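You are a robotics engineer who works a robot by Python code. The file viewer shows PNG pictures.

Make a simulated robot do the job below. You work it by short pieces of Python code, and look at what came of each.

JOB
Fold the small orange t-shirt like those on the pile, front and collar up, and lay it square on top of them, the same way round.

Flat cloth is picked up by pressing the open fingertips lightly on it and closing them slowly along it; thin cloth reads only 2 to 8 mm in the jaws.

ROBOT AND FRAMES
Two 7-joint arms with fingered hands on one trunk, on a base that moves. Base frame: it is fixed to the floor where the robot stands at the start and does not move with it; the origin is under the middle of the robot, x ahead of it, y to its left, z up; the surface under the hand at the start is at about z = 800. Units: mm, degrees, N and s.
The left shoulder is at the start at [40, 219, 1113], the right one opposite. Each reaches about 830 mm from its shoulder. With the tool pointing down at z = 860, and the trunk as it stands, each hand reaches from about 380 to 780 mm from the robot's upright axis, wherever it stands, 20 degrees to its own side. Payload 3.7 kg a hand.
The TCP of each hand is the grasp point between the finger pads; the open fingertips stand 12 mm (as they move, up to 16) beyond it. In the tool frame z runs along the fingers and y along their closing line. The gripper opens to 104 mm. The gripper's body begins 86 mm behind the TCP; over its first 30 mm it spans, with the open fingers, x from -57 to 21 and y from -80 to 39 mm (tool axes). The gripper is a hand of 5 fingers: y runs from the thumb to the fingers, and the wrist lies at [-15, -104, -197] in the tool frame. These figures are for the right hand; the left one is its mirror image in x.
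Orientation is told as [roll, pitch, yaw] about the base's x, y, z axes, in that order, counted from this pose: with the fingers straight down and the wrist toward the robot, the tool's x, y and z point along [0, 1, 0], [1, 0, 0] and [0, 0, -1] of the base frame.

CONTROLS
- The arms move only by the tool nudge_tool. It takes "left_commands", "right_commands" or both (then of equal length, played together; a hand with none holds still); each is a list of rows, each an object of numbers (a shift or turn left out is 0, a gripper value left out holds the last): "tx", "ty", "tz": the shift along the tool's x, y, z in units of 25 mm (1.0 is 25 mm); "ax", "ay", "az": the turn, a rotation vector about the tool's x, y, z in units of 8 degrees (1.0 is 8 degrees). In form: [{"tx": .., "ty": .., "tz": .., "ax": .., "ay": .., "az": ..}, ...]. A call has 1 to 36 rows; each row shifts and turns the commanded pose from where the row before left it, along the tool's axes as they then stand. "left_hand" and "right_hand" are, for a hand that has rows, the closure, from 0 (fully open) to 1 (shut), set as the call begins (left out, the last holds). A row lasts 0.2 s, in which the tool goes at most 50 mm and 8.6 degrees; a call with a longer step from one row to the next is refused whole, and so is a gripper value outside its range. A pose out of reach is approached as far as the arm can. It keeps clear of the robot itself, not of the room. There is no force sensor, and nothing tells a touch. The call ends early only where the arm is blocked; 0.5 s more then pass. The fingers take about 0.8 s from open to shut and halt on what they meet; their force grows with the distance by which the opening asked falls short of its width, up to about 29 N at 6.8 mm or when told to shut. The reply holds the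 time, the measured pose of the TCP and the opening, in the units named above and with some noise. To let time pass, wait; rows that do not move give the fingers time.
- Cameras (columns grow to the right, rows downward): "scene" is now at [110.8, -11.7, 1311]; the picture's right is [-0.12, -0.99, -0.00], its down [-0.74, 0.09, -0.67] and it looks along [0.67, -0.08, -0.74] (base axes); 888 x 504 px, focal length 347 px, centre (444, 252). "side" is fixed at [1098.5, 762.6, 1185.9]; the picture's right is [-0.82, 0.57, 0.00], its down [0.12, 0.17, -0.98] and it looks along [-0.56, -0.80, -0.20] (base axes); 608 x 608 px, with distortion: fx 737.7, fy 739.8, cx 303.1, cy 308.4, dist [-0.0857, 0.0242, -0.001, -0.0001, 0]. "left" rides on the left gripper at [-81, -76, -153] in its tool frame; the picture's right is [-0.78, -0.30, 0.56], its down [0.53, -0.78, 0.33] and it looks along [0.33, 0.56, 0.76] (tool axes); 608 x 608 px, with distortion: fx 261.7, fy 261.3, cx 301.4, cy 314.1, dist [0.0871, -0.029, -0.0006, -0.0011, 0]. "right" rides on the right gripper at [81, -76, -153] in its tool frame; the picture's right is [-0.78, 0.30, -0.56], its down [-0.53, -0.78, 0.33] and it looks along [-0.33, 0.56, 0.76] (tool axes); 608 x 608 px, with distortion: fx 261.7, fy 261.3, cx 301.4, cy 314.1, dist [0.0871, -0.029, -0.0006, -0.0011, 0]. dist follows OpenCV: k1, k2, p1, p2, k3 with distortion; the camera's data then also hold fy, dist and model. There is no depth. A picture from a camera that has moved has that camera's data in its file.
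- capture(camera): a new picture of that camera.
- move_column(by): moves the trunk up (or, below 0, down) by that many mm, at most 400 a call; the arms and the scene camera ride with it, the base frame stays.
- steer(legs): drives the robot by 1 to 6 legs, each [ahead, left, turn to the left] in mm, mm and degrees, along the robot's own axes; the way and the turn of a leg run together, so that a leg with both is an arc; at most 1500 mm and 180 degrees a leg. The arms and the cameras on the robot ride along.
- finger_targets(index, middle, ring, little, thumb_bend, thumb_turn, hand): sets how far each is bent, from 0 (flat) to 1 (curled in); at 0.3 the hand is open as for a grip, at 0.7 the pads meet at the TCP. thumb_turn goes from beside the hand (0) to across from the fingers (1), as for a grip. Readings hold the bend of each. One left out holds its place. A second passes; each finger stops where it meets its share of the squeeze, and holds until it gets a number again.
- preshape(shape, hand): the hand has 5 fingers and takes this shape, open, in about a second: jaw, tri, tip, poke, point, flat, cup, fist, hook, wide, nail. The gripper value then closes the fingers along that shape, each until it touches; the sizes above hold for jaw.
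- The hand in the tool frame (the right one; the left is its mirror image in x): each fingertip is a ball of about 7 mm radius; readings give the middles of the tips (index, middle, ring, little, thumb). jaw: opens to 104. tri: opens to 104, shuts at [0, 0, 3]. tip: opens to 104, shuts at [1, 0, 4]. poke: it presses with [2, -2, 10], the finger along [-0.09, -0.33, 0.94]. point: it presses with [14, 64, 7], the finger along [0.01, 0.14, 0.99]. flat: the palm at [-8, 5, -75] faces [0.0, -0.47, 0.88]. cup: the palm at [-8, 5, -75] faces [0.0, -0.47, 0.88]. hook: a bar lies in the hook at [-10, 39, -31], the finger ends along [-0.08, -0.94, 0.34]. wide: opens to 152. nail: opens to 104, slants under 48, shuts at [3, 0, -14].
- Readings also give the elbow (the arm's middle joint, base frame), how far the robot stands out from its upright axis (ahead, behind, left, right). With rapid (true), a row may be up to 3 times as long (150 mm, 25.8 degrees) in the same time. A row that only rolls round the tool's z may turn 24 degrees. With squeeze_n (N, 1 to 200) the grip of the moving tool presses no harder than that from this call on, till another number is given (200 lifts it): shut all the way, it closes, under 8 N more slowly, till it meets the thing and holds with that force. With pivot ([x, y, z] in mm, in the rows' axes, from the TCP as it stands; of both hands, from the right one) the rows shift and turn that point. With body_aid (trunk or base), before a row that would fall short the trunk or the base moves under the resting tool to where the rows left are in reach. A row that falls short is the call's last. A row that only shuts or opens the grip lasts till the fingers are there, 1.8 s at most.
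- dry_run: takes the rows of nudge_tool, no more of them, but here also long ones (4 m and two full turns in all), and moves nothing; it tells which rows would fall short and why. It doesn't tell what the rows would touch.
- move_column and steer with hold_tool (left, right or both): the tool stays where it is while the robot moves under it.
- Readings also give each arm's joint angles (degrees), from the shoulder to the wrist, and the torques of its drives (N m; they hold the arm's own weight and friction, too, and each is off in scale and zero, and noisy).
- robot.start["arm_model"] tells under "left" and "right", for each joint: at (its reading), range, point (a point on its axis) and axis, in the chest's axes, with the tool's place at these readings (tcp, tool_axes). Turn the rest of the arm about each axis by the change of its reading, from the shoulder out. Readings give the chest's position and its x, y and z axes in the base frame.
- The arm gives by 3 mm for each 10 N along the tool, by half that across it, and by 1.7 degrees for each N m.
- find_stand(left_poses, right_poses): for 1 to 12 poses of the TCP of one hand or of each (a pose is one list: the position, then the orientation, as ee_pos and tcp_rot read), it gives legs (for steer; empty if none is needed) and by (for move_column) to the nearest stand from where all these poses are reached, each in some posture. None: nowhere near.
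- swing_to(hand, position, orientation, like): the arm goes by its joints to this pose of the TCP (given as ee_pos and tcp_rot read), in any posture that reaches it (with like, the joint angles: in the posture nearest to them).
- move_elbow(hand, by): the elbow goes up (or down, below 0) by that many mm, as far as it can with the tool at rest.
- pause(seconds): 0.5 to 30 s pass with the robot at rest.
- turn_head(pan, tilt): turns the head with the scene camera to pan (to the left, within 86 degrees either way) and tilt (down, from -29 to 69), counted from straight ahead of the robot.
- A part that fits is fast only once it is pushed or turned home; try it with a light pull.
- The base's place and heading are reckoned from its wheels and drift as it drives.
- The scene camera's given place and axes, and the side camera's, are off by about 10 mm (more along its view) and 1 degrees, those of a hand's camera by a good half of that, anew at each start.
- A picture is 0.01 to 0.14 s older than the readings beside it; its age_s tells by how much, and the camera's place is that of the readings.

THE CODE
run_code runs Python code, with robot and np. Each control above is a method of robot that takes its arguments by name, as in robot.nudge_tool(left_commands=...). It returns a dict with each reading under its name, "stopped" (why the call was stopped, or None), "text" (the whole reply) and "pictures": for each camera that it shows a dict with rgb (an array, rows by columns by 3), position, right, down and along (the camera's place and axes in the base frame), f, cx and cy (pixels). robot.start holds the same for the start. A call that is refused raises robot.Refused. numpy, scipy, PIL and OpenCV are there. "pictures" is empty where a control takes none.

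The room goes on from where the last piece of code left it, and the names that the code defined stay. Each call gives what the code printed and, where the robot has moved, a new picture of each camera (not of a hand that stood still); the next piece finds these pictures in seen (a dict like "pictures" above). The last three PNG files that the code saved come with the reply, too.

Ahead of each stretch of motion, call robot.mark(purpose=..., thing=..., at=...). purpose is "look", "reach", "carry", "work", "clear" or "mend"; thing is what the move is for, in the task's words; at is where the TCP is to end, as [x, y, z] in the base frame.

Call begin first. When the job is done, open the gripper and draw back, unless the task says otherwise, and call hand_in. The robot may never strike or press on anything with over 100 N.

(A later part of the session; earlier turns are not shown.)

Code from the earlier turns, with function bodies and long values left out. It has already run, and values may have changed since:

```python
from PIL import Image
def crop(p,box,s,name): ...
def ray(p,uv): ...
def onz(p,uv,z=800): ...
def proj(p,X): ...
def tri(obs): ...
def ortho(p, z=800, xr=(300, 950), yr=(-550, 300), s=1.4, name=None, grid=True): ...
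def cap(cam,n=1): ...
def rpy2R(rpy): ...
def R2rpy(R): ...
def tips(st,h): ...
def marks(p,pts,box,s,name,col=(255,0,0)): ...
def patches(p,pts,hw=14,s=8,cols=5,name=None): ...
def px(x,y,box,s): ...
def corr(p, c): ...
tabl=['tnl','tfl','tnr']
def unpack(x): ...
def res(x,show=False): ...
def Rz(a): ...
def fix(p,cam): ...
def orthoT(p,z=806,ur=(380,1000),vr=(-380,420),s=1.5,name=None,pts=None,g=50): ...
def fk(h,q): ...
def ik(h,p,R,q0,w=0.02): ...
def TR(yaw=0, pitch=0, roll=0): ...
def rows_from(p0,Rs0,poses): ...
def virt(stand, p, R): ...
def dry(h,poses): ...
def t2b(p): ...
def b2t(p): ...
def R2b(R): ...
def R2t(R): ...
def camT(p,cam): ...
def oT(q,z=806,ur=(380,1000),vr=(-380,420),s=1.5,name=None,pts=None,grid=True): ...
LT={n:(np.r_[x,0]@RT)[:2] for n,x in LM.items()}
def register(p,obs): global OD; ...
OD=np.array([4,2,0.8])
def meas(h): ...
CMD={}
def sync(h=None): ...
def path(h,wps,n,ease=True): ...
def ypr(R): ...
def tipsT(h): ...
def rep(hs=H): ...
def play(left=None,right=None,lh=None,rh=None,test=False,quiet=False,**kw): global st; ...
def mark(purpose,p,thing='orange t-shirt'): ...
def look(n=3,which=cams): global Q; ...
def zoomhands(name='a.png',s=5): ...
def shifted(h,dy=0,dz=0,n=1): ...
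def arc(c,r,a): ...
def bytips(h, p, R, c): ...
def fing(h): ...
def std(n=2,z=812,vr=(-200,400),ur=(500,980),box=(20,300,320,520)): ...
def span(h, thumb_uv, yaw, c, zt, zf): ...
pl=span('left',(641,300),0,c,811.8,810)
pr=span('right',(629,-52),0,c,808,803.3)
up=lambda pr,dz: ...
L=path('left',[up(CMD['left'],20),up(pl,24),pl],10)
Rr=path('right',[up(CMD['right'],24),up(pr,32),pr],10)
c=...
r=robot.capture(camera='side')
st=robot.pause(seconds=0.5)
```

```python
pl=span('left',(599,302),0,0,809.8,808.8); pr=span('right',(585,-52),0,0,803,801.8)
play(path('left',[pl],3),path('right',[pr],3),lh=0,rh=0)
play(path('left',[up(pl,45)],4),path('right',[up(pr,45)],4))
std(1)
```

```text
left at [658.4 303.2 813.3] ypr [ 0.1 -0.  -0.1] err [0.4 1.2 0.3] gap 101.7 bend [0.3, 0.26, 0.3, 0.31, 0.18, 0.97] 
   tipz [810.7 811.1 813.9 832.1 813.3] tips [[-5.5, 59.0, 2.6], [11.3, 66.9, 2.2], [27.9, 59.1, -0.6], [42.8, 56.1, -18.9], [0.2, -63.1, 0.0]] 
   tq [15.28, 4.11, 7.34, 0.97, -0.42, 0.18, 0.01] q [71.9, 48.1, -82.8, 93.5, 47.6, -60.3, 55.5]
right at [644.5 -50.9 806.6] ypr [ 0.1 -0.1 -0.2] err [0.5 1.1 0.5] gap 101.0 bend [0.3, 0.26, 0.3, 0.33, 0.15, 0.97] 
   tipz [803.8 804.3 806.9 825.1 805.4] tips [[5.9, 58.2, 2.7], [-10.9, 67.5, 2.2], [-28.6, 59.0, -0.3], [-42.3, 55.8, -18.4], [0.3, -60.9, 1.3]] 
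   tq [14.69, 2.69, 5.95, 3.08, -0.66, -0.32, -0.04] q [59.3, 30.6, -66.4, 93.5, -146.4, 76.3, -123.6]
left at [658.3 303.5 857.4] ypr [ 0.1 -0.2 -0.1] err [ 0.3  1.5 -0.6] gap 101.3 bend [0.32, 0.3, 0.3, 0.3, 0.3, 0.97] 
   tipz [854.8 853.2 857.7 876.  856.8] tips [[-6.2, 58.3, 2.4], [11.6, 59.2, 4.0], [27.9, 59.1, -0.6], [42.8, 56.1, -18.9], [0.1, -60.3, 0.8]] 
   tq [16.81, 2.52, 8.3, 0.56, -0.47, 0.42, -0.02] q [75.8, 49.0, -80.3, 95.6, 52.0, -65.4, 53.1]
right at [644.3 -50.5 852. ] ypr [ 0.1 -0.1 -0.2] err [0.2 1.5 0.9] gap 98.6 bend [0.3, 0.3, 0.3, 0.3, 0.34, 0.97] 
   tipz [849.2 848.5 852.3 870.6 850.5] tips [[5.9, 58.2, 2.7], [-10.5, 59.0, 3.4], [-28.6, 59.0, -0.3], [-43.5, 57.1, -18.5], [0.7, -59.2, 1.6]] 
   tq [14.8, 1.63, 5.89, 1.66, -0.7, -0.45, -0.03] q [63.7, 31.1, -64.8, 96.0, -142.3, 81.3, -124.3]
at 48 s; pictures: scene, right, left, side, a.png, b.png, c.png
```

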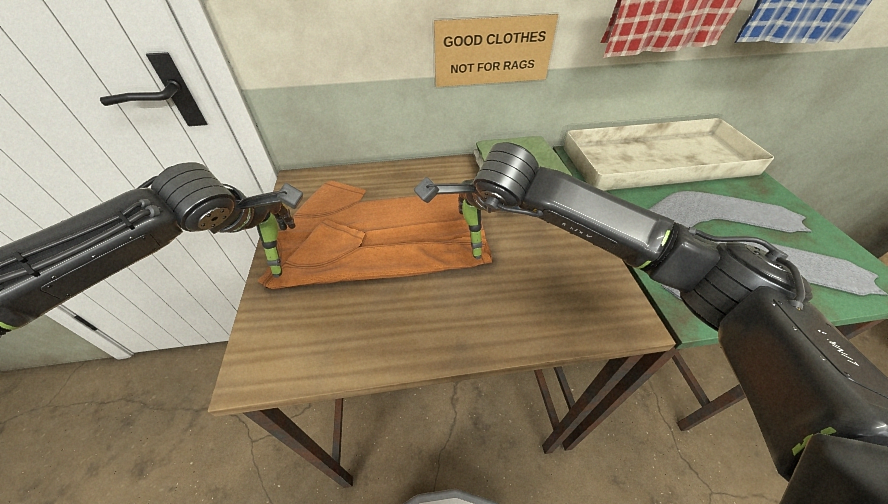

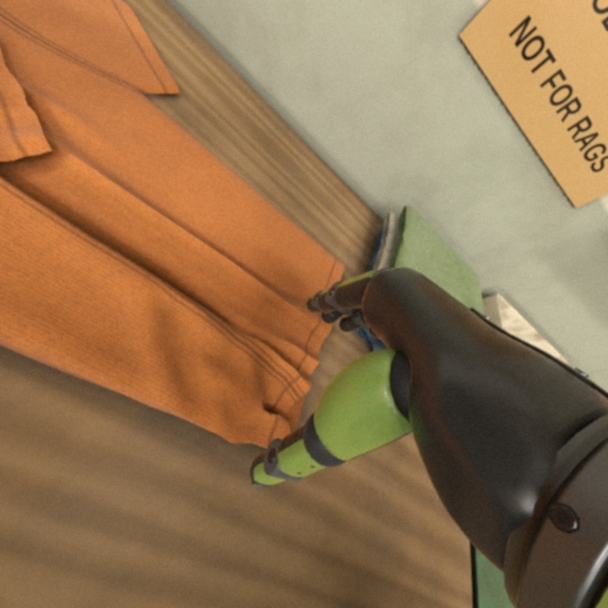

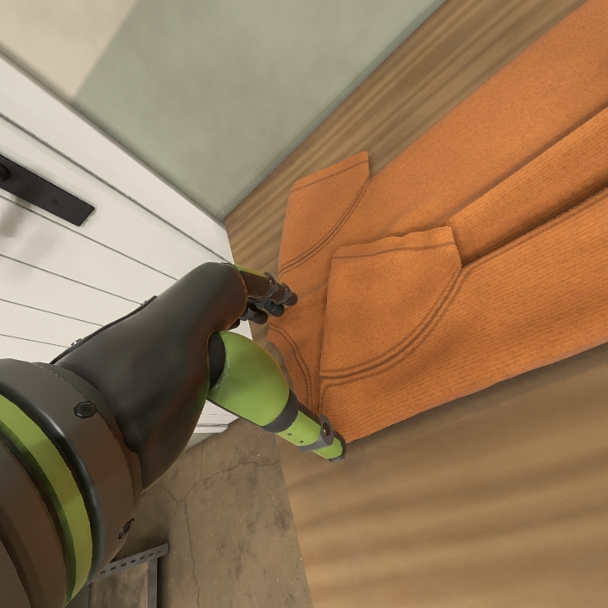

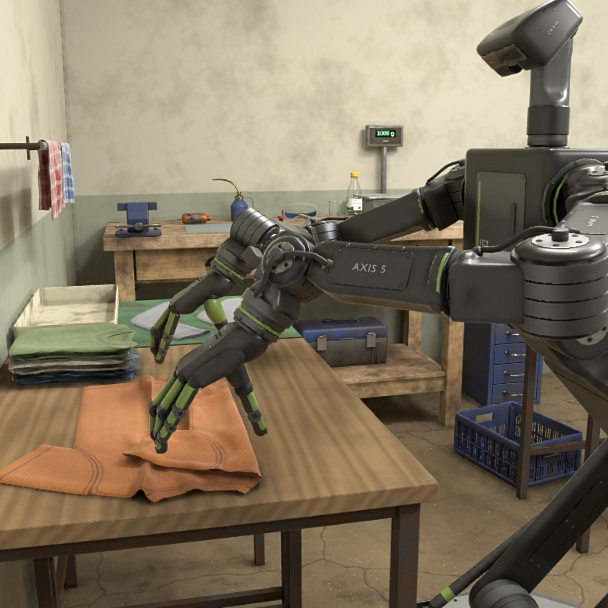

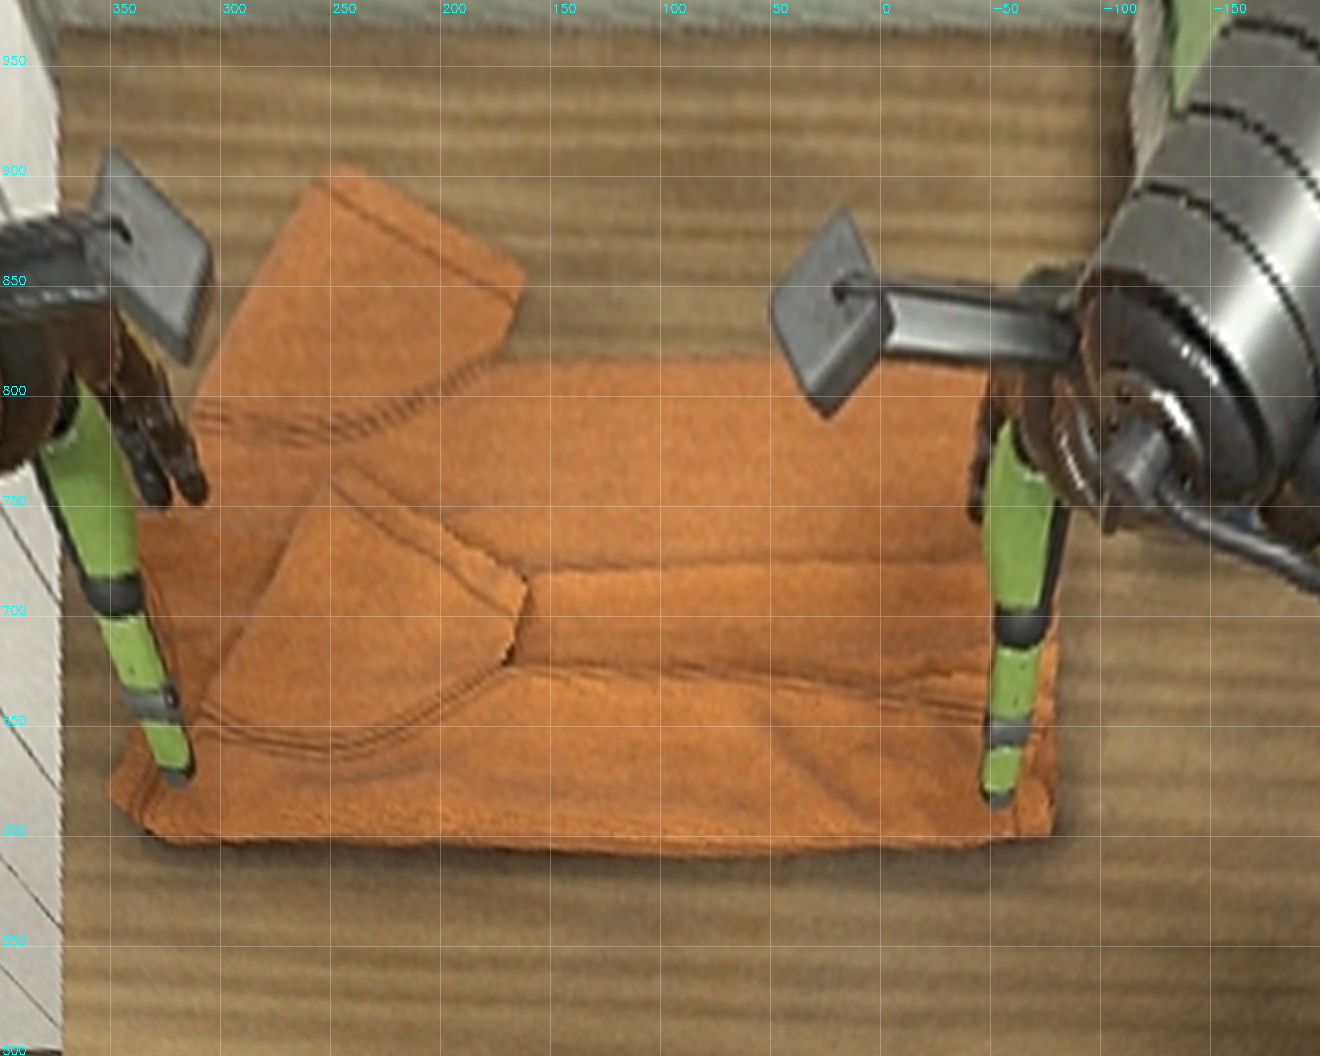

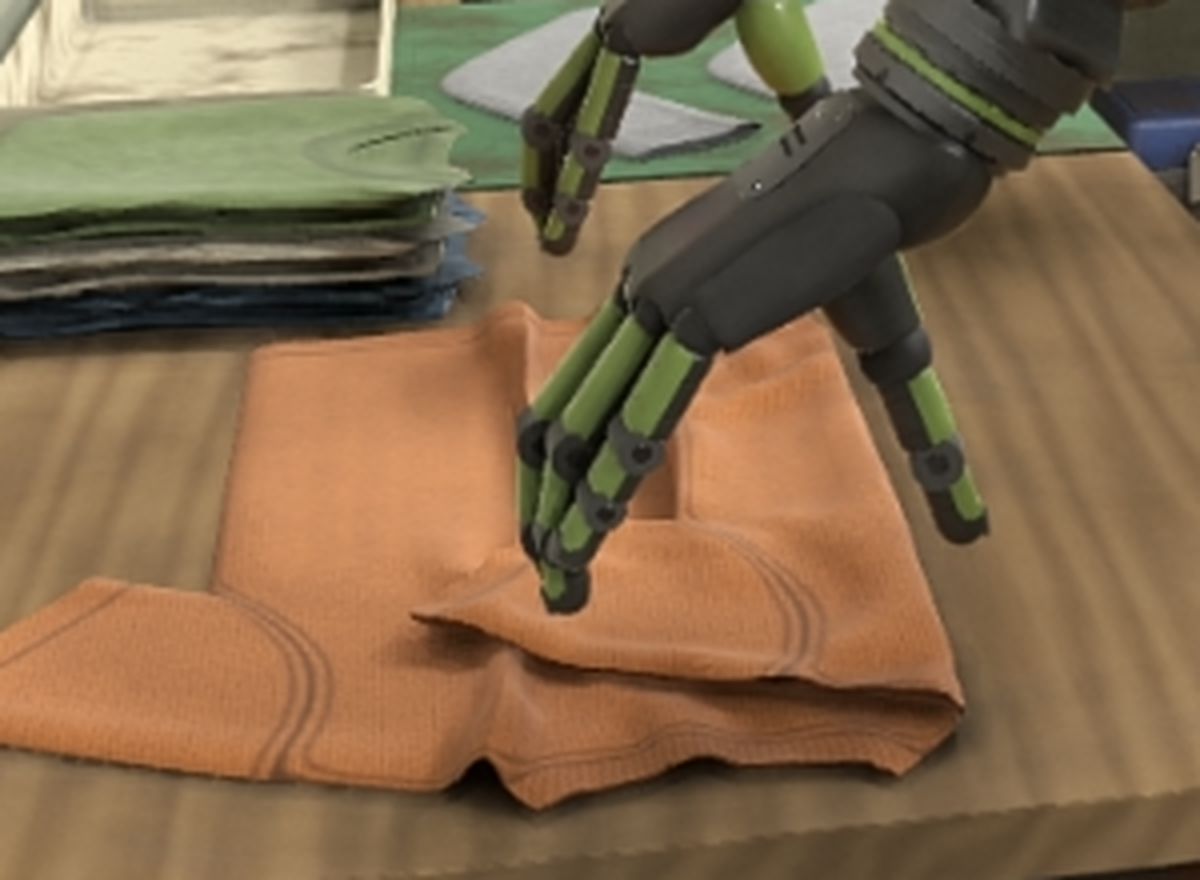

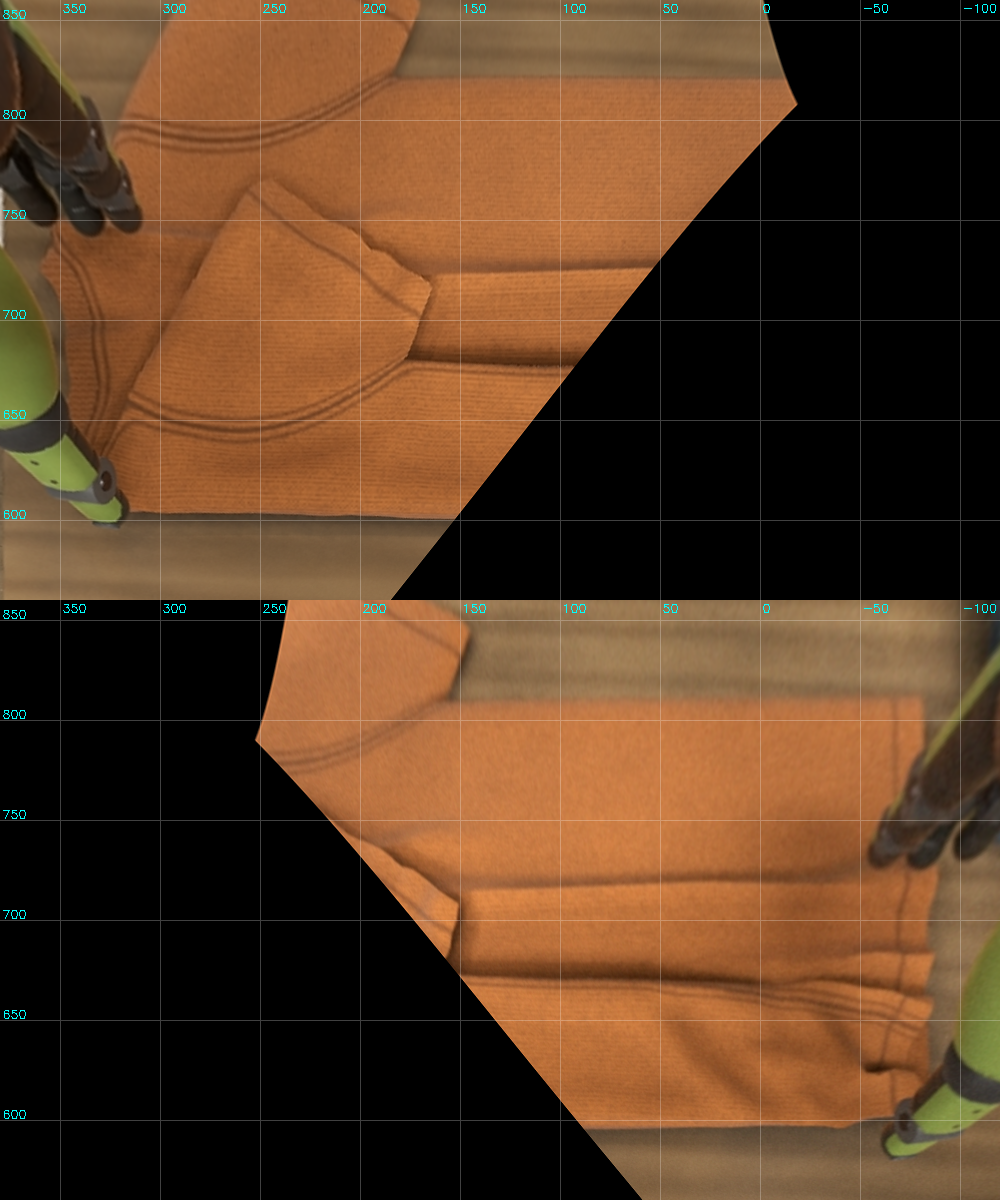

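```python
c=0.22
pl=span('left',(692,303),0,c,808.5,809.5); pr=span('right',(692,-42),0,c,801.5,802.5)
mark('mend',pl[0])
L=path('left',[up(pl,30),pl],8); Rr=path('right',[up(pr,32),pr],8)
if play(L,Rr,test=True):
    play(L,Rr,lh=c,rh=c)
look(1,['left','right','side'])
crop(Q['side'],(20,300,320,520),4,'b.png')
a=marks(Q['left'],tipsT('left'),(220,260,440,480),3,None);b=marks(Q['right'],tipsT('right'),(200,260,420,480),3,None)
Image.fromarray(np.hstack([a,b])).save('a.png')
```

```text
every row is in reach
left at [740.3 304.5 814.8] ypr [-0.   1.2  0. ] err [0.8 1.5 2.1] gap 80.2 bend [0.39, 0.39, 0.39, 0.4, 0.4, 0.99] 
   tipz [812.1 811.7 816.1 830.9 811. ] tips [[-5.7, 47.7, 3.7], [10.9, 47.7, 4.1], [28.1, 48.0, -0.3], [43.3, 49.0, -15.1], [0.4, -47.8, 2.8]] 
   tq [16.82, 2.3, 6.24, 0.59, -0.14, 0.31, -0.08] q [74.0, 36.7, -81.2, 70.0, 53.2, -54.1, 42.8]
right at [740.1 -40.7 807.5] ypr [0.2 0.9 0. ] err [0.6 1.3 1.8] gap 80.6 bend [0.39, 0.39, 0.39, 0.41, 0.4, 0.98] 
   tipz [804.9 804.1 808.4 822.9 803.7] tips [[6.4, 46.8, 3.3], [-11.3, 47.1, 4.1], [-27.5, 48.7, -0.1], [-42.4, 48.9, -14.6], [-0.3, -47.8, 3.0]] 
   tq [16.8, 1.02, 4.88, 2.39, -0.5, -0.46, -0.08] q [65.9, 18.2, -65.8, 64.5, -143.2, 65.0, -135.4]
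at 51 s; pictures: scene, right, left, side, b.png, a.png
```

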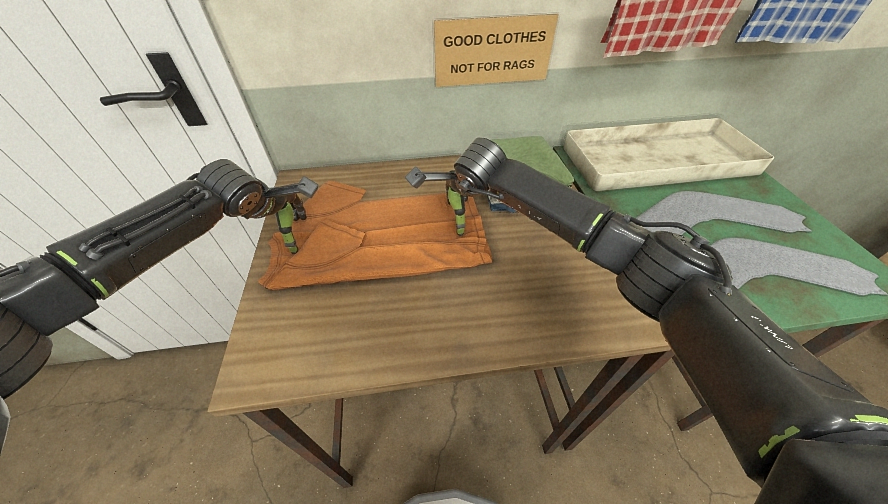

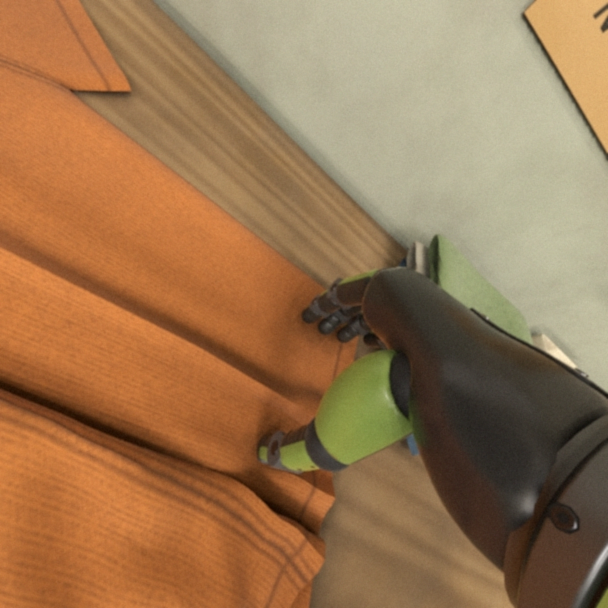

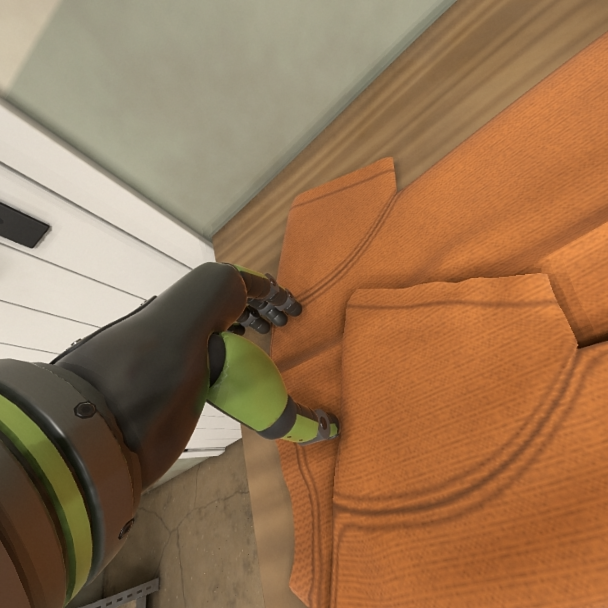

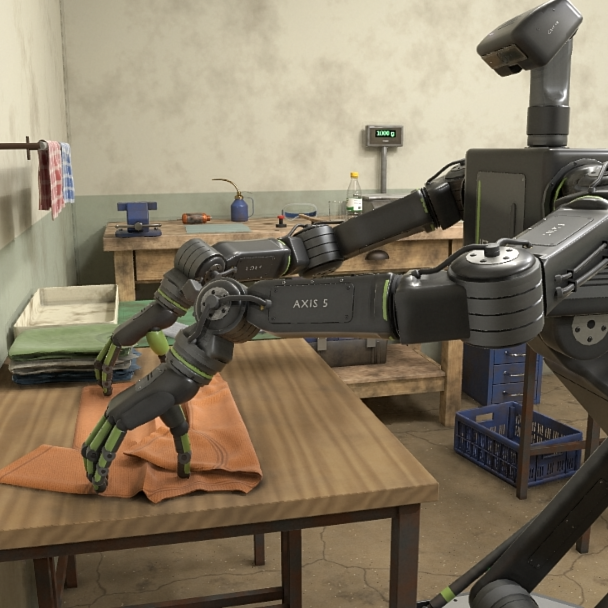

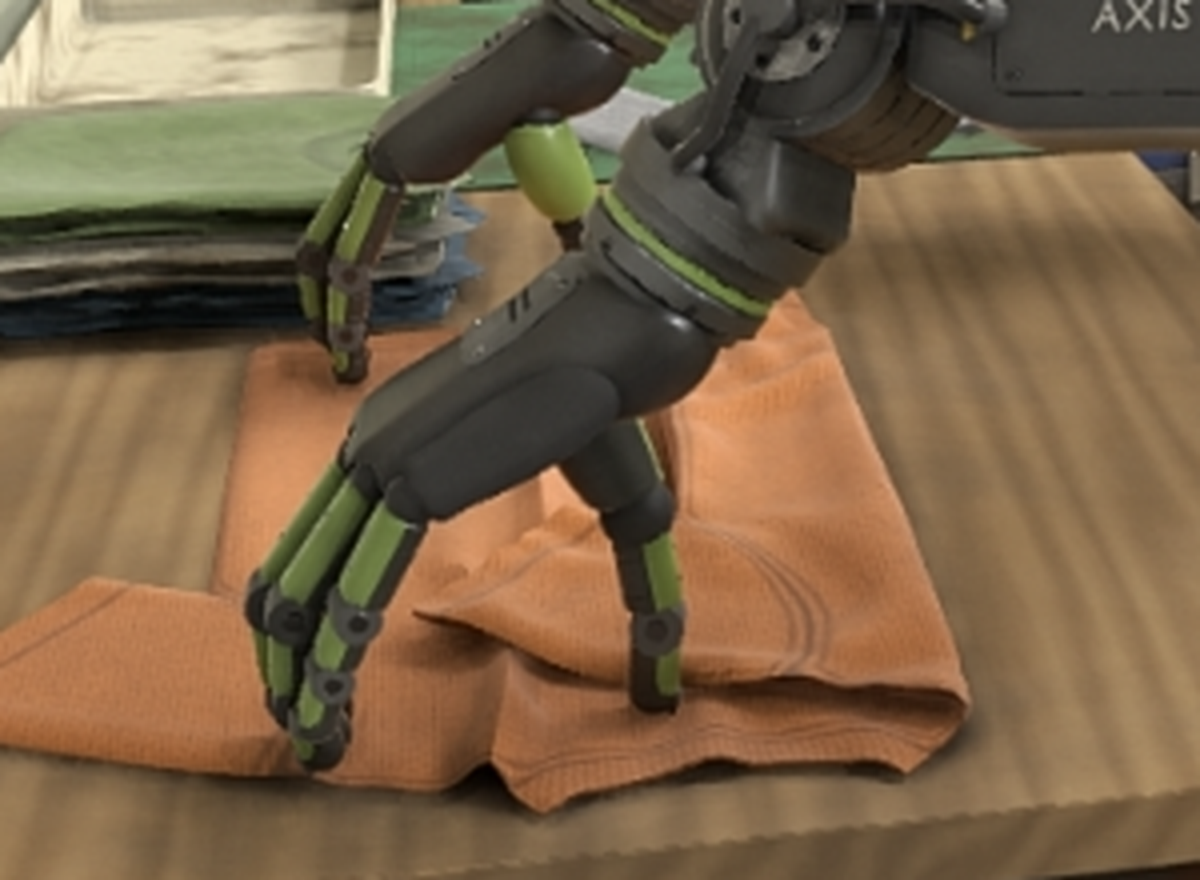

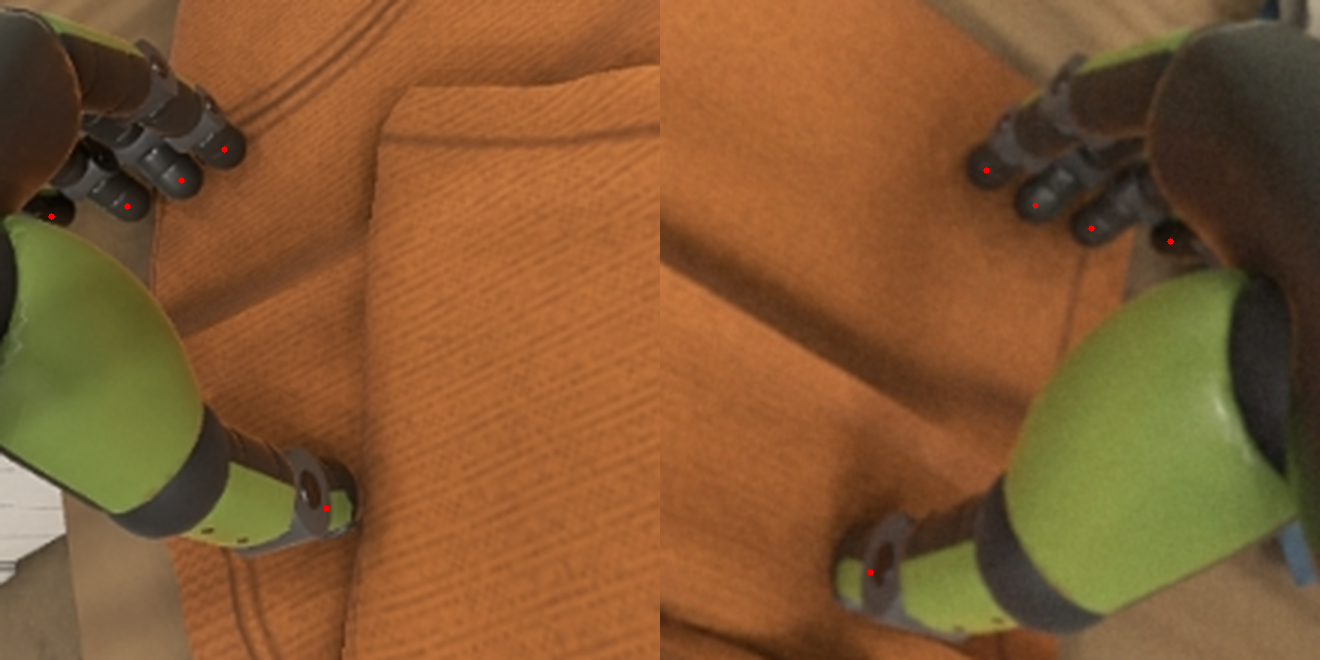

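```python
pl=span('left',(682,303),0,0,808.3,808.0); pr=span('right',(682,-42),0,0,801.3,801.0)
play([pl]*2,[pr]*2,lh=0,rh=0)
play(path('left',[(pl[0]+[-15,-25,75],pl[1])],5),path('right',[(pr[0]+[-35,5,85],pr[1])],5))
std(1)
```

```text
left at [742.2 304.1 813. ] ypr [-0.1  0.7  0.1] err [1.2 1.1 1.1] gap 95.9 bend [0.31, 0.26, 0.3, 0.31, 0.35, 0.98] 
   tipz [811.  810.8 813.8 833.4 812.1] tips [[-6.9, 59.2, 2.7], [10.8, 64.8, 3.0], [27.2, 58.7, 0.0], [43.4, 57.2, -19.6], [0.3, -62.8, 0.1]] 
   tq [16.91, 3.41, 6.34, 0.89, -0.37, 0.38, 0.04] q [74.0, 35.9, -81.1, 68.6, 53.9, -54.2, 41.8]
right at [741.7 -40.8 806.2] ypr [0.2 0.4 0. ] err [0.8 1.2 1.3] gap 102.0 bend [0.3, 0.28, 0.3, 0.3, 0.27, 0.97] 
   tipz [803.1 804.2 806.7 824.9 804.8] tips [[5.3, 59.5, 3.5], [-11.0, 62.1, 2.4], [-27.6, 60.3, -0.1], [-43.3, 57.5, -18.3], [0.5, -61.9, 1.0]] 
   tq [16.89, 1.53, 5.17, 3.41, -0.61, -0.53, 0.0] q [66.2, 17.6, -65.8, 63.1, -142.6, 64.8, -136.2]
left at [726.3 279.8 886.7] ypr [-0.   0.4 -0. ] err [ 0.3  1.8 -0.2] gap 104.0 bend [0.3, 0.3, 0.3, 0.31, 0.3, 0.97] 
   tipz [884.4 883.  887.1 906.7 883.9] tips [[-6.1, 57.8, 2.7], [10.7, 59.0, 4.1], [27.2, 58.7, 0.0], [43.4, 57.2, -19.6], [0.2, -58.8, 2.4]] 
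   tq [18.72, 1.63, 7.83, 0.48, -0.39, 0.61, -0.04] q [81.0, 37.3, -80.1, 77.3, 56.4, -64.5, 45.2]
right at [707.1 -36.1 890.8] ypr [0.1 0.4 0.1] err [1.1 0.9 0.9] gap 102.0 bend [0.3, 0.3, 0.3, 0.3, 0.3, 0.97] 
   tipz [887.3 886.9 891.3 909.4 888.5] tips [[5.9, 57.2, 3.9], [-11.0, 59.4, 4.3], [-27.6, 60.3, -0.1], [-43.3, 57.5, -18.3], [0.3, -59.4, 1.9]] 
   tq [16.8, 0.81, 5.69, 2.09, -0.59, -0.57, -0.07] q [71.5, 22.9, -64.2, 78.9, -138.6, 78.4, -131.8]
at 53 s; pictures: scene, right, left, side, a.png, b.png, c.png
```

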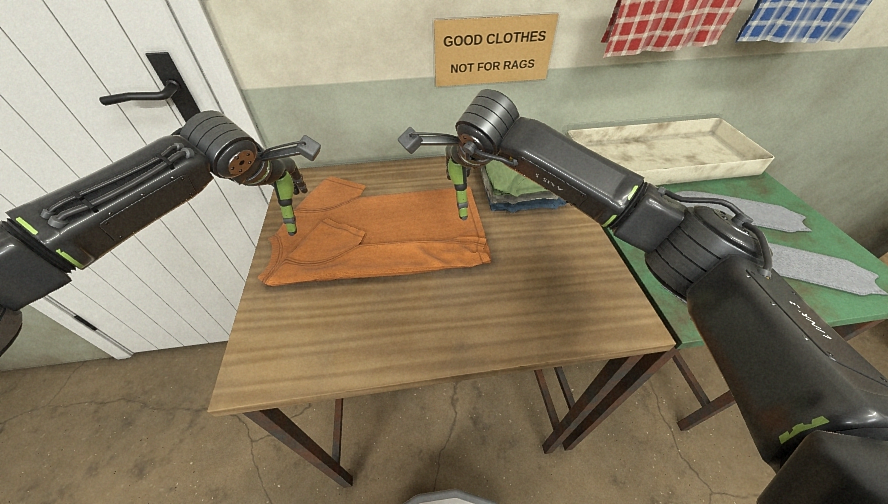

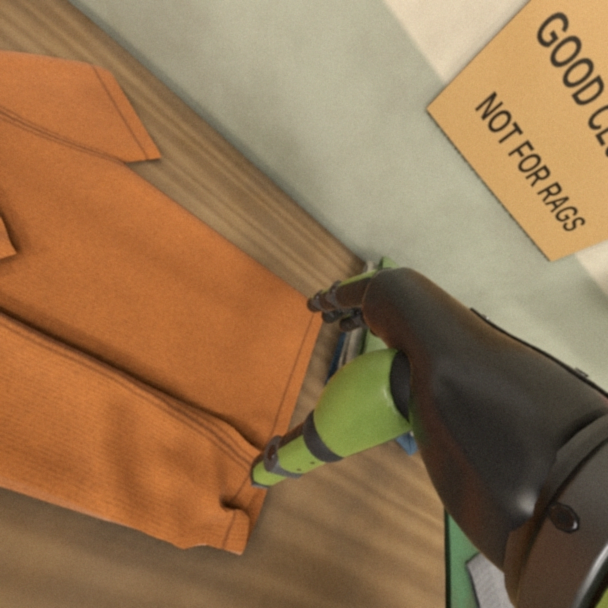

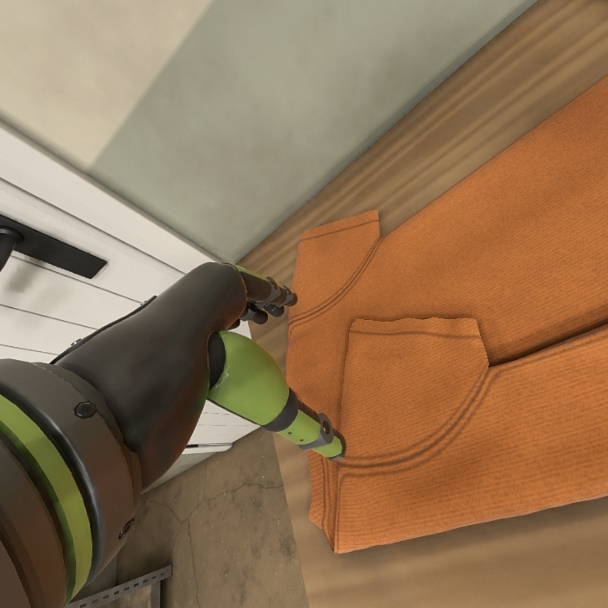

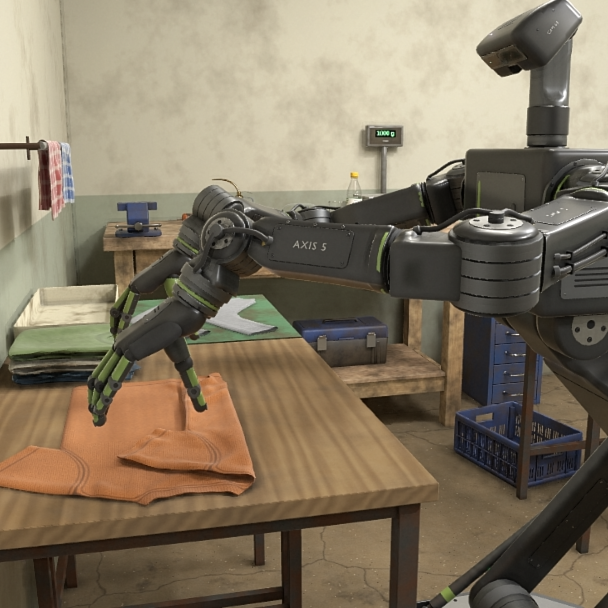

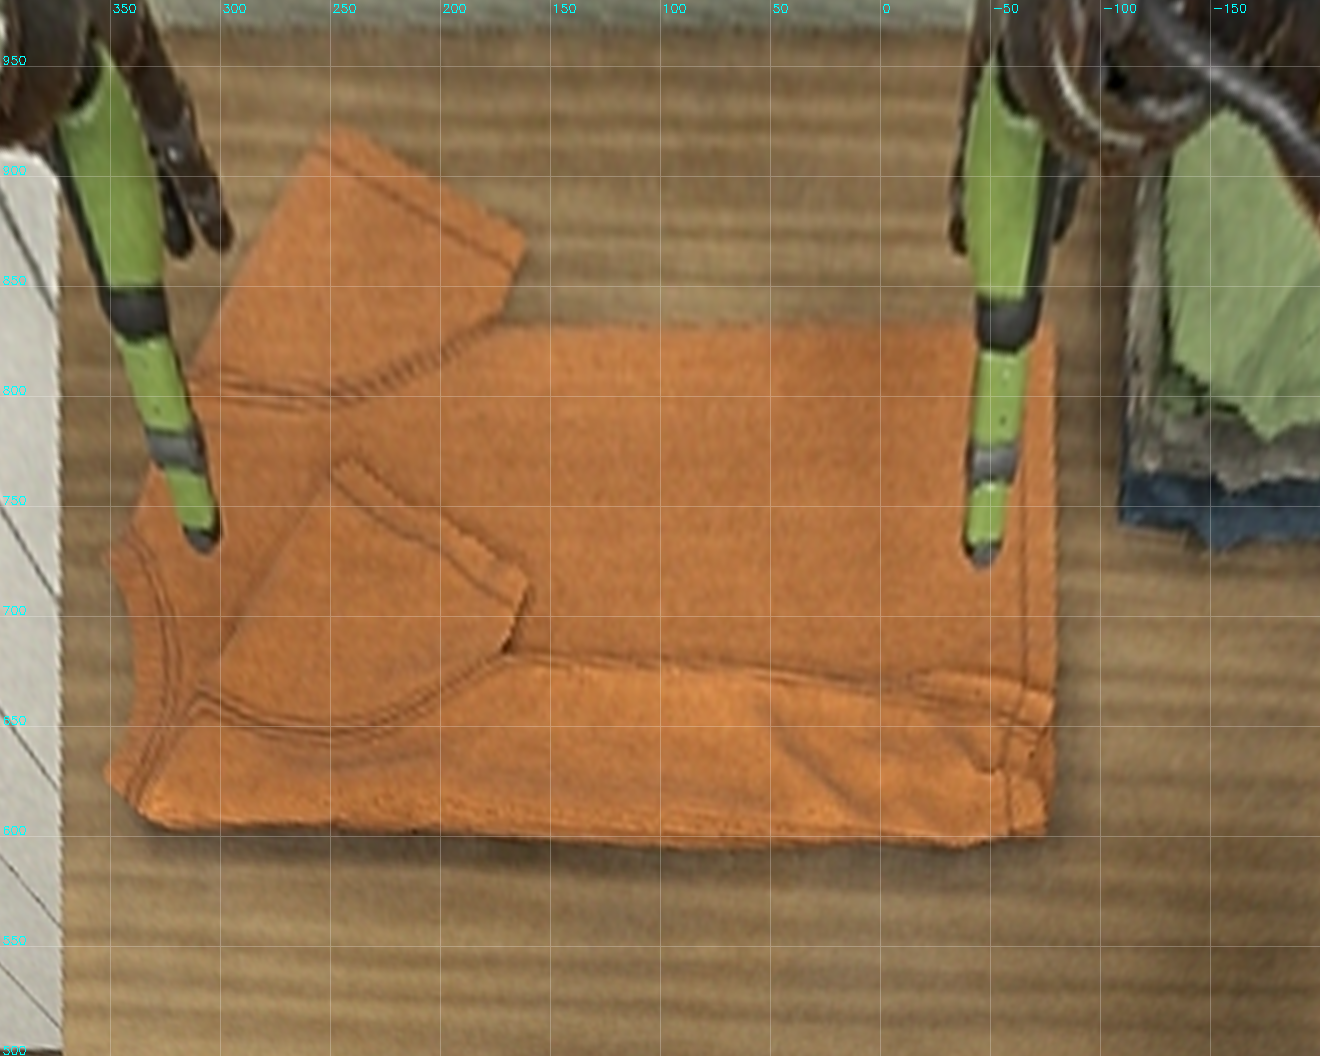

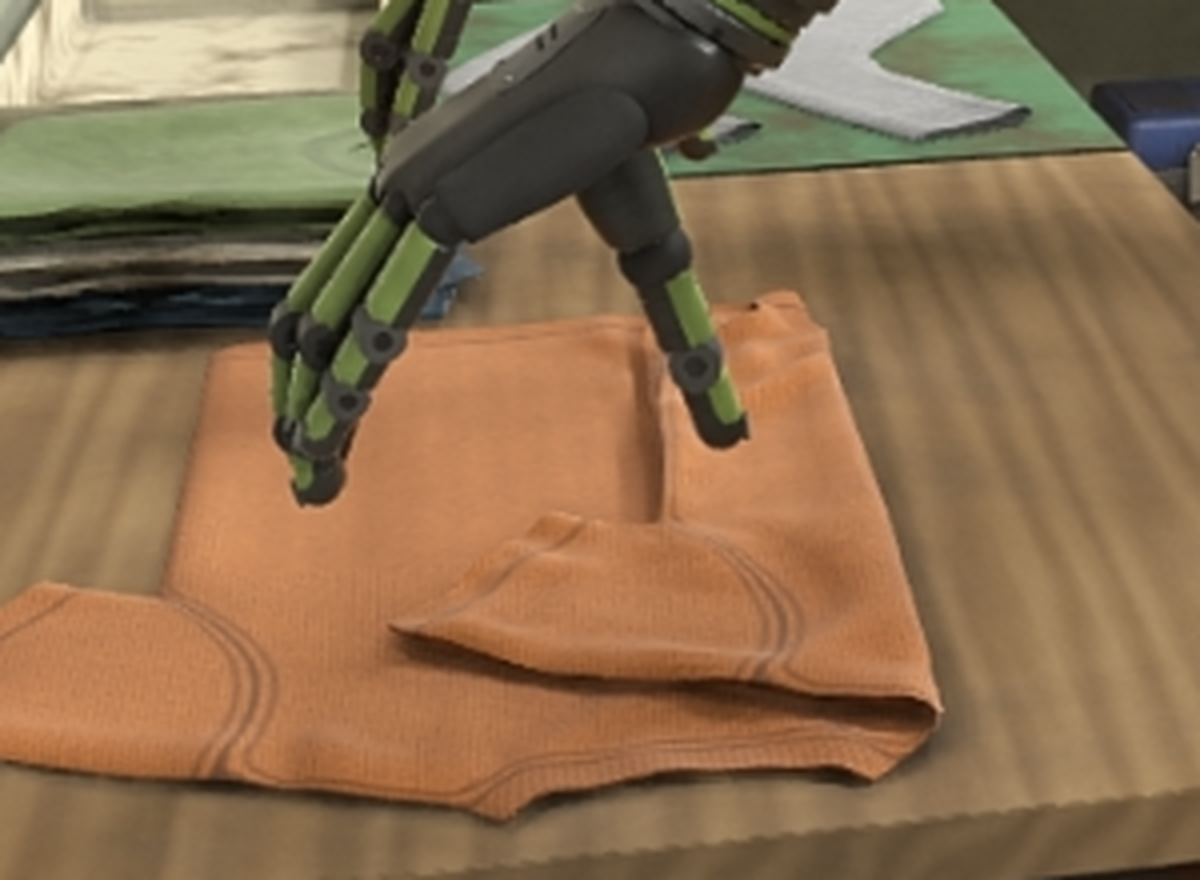

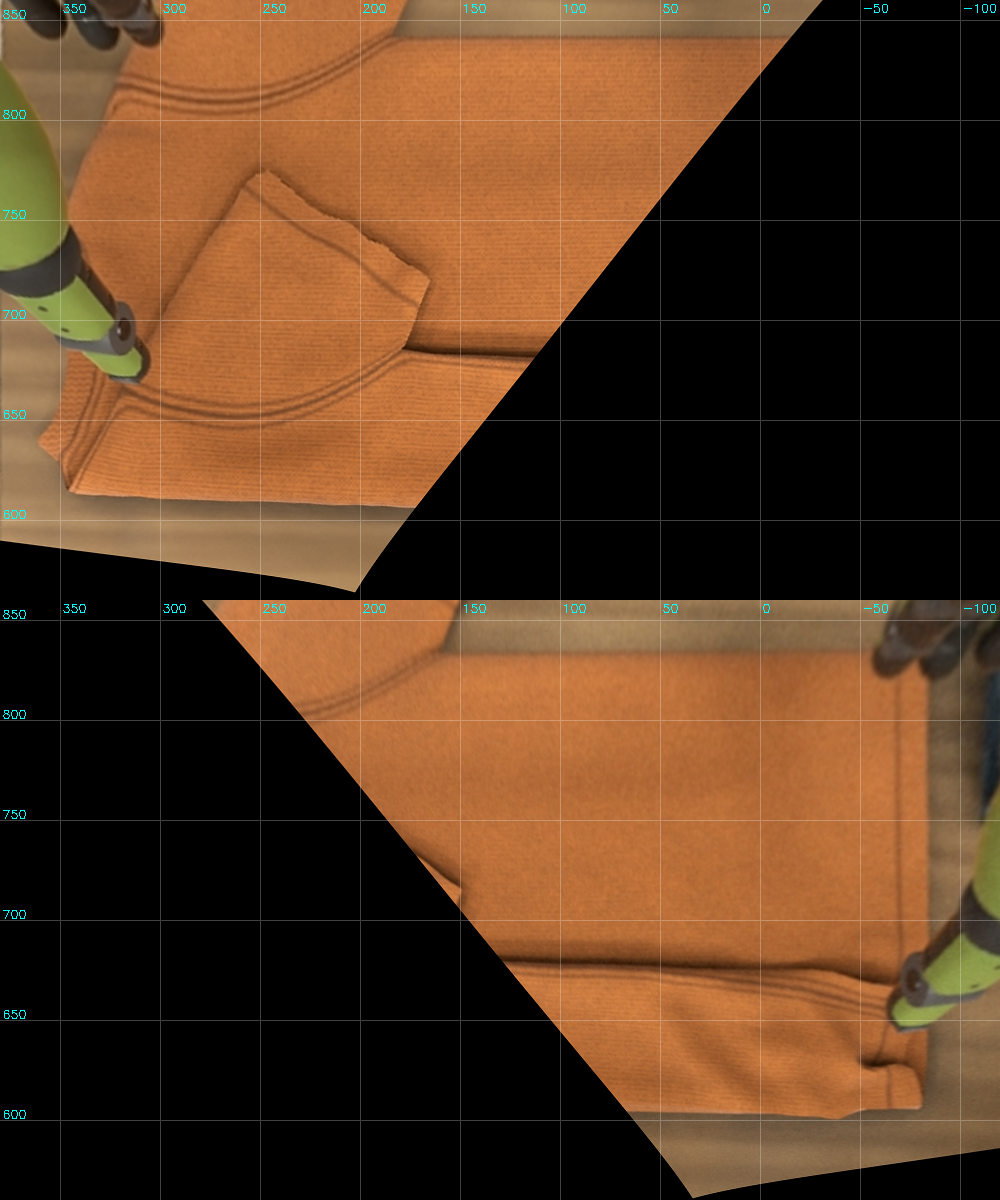

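```python
print(b2t([*st['robot x, y, heading'][:2],0]),st['robot x, y, heading'],OD)
mark('reach',(884,208,845))
st=robot.steer(legs=[[85,0,0]]); sync(); rep(); print(st['robot x, y, heading'],st['stopped'])
S2=cap('scene',3)
q=camT(S2,'scene')
g={n:tuple(proj(q,[*LT[n],802.1])[0]) for n in tabl}
patches(S2,g,name='a.png'); oT(q,z=802.1,name='b.png',pts=[LT[n] for n in tabl]);
```

```text
[76.86 76.06  0.  ] [102.9, 41.0, -22.0] [ 4.29 -0.6   0.83]
left at [812.7 278.2 886.3] ypr [-0.1  0.3 -0. ] err [0. 0. 0.] gap 104.0 bend [0.3, 0.3, 0.3, 0.31, 0.3, 0.97] 
   tipz [883.9 882.5 886.6 906.2 883.6] tips [[-6.1, 57.8, 2.7], [10.7, 59.0, 4.1], [27.2, 58.7, 0.0], [43.4, 57.2, -19.6], [0.2, -58.8, 2.4]] 
   tq [19.52, 2.55, 7.93, 1.02, -0.54, 0.47, 0.05] q [81.0, 37.4, -80.1, 77.3, 56.4, -64.5, 45.2]
right at [792.6 -37.2 891.1] ypr [0.1 0.3 0.1] err [0. 0. 0.] gap 102.0 bend [0.3, 0.3, 0.3, 0.3, 0.3, 0.97] 
   tipz [887.5 887.1 891.5 909.6 888.9] tips [[5.9, 57.2, 3.9], [-11.0, 59.4, 4.3], [-27.6, 60.3, -0.1], [-43.3, 57.5, -18.3], [0.3, -59.4, 1.9]] 
   tq [16.44, 1.65, 6.03, 2.87, -0.77, -0.48, 0.02] q [71.5, 22.9, -64.2, 79.2, -138.6, 78.6, -131.6]
[177.1, 9.3, -22.0] None
at 55 s; pictures: scene, right, left, side, a.png, b.png
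```

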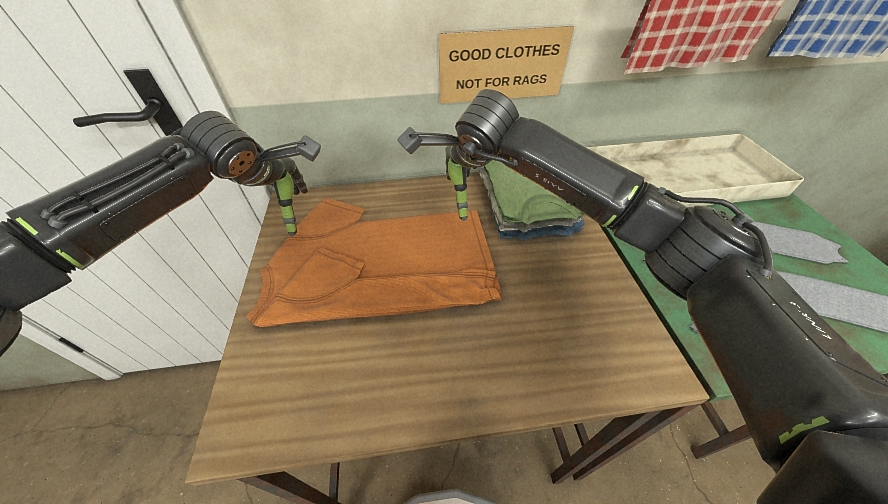

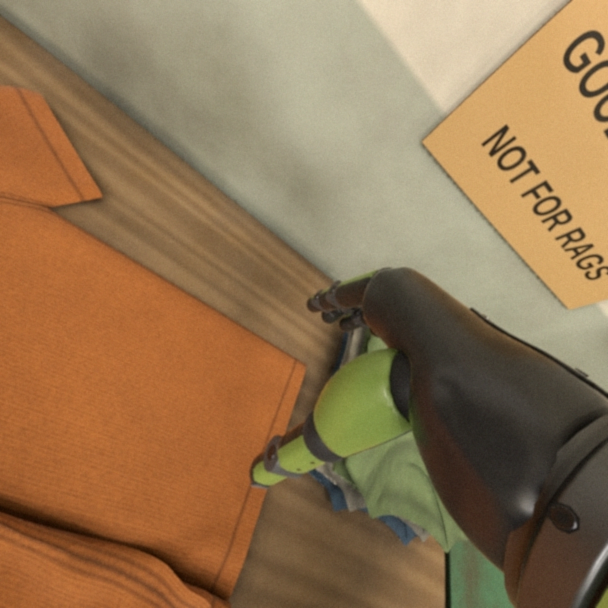

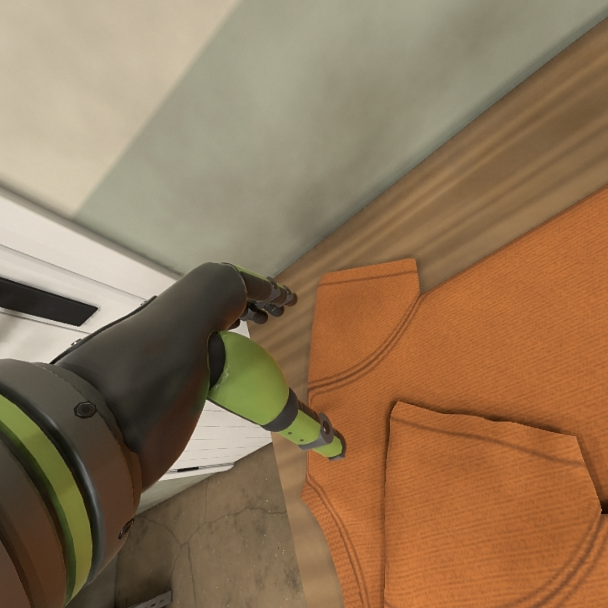

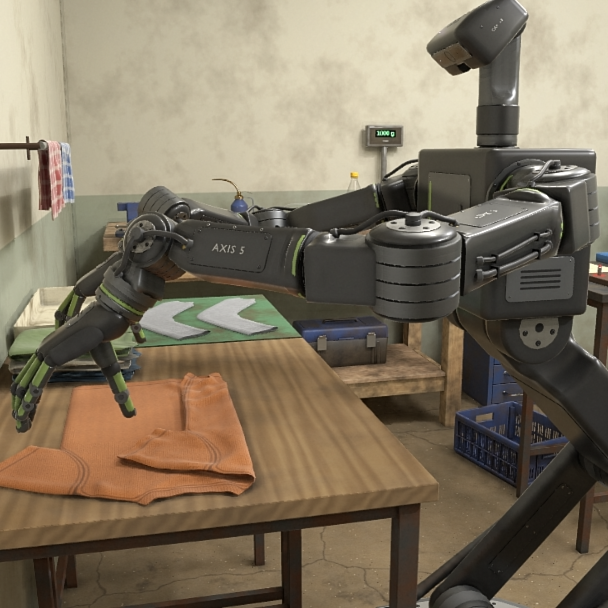

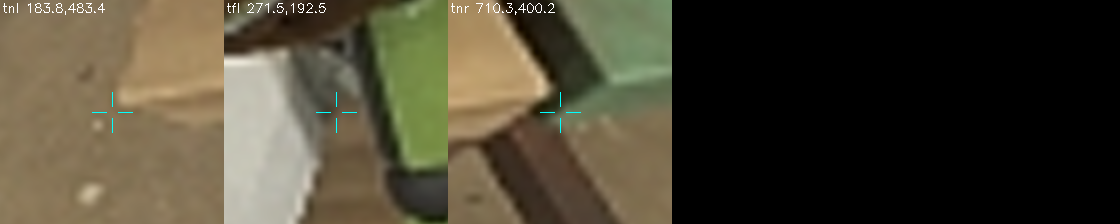

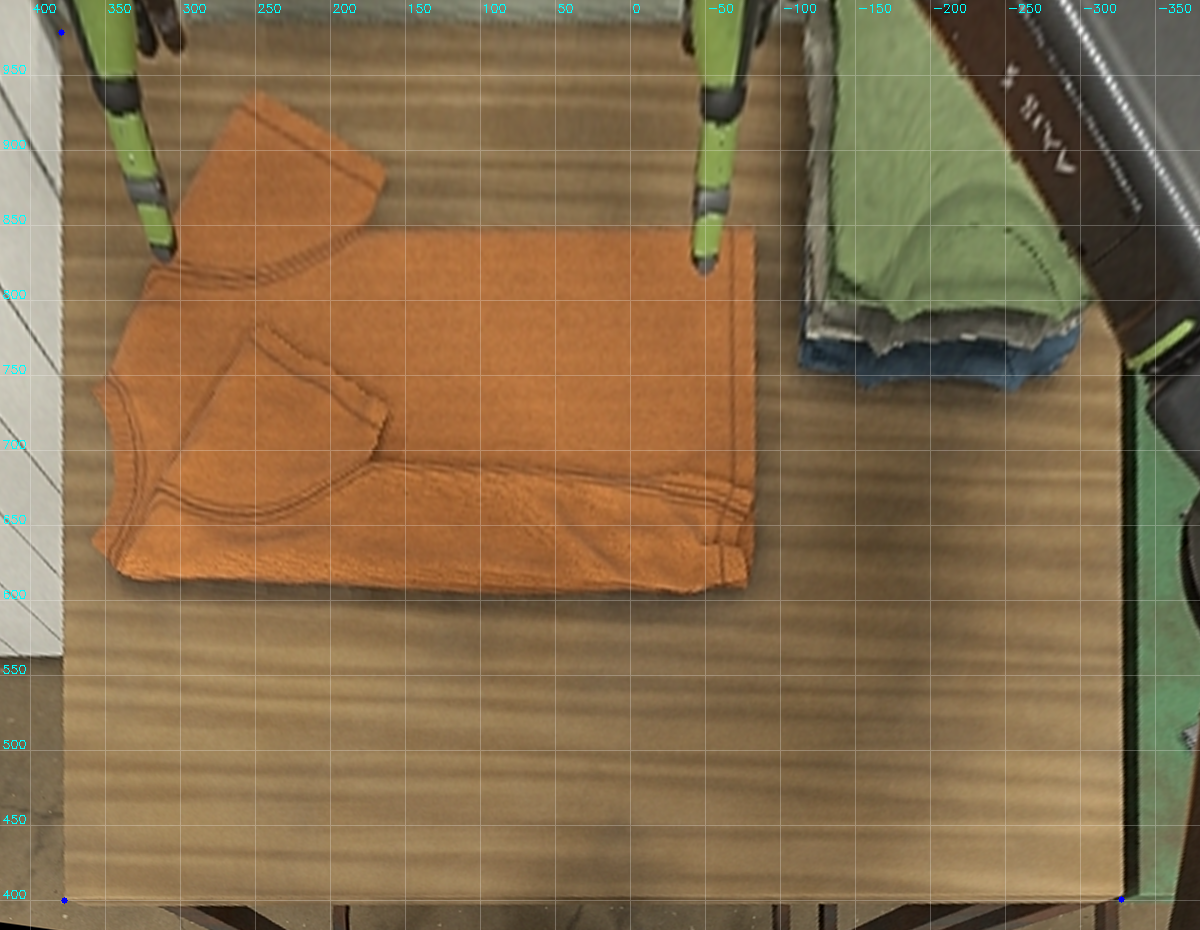

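```python
OD=OD+[2.8,0,0]; sync(); look(2)
a=oT(Q['left'],z=808,ur=(720,980),vr=(120,380),s=2.6,pts=tipsT('left'))
b=oT(Q['right'],z=803,ur=(720,980),vr=(-160,100),s=2.6,pts=tipsT('right'))
Image.fromarray(np.hstack([a,b])).save('a.png')
```

```text
at 55 s; pictures: a.png
```

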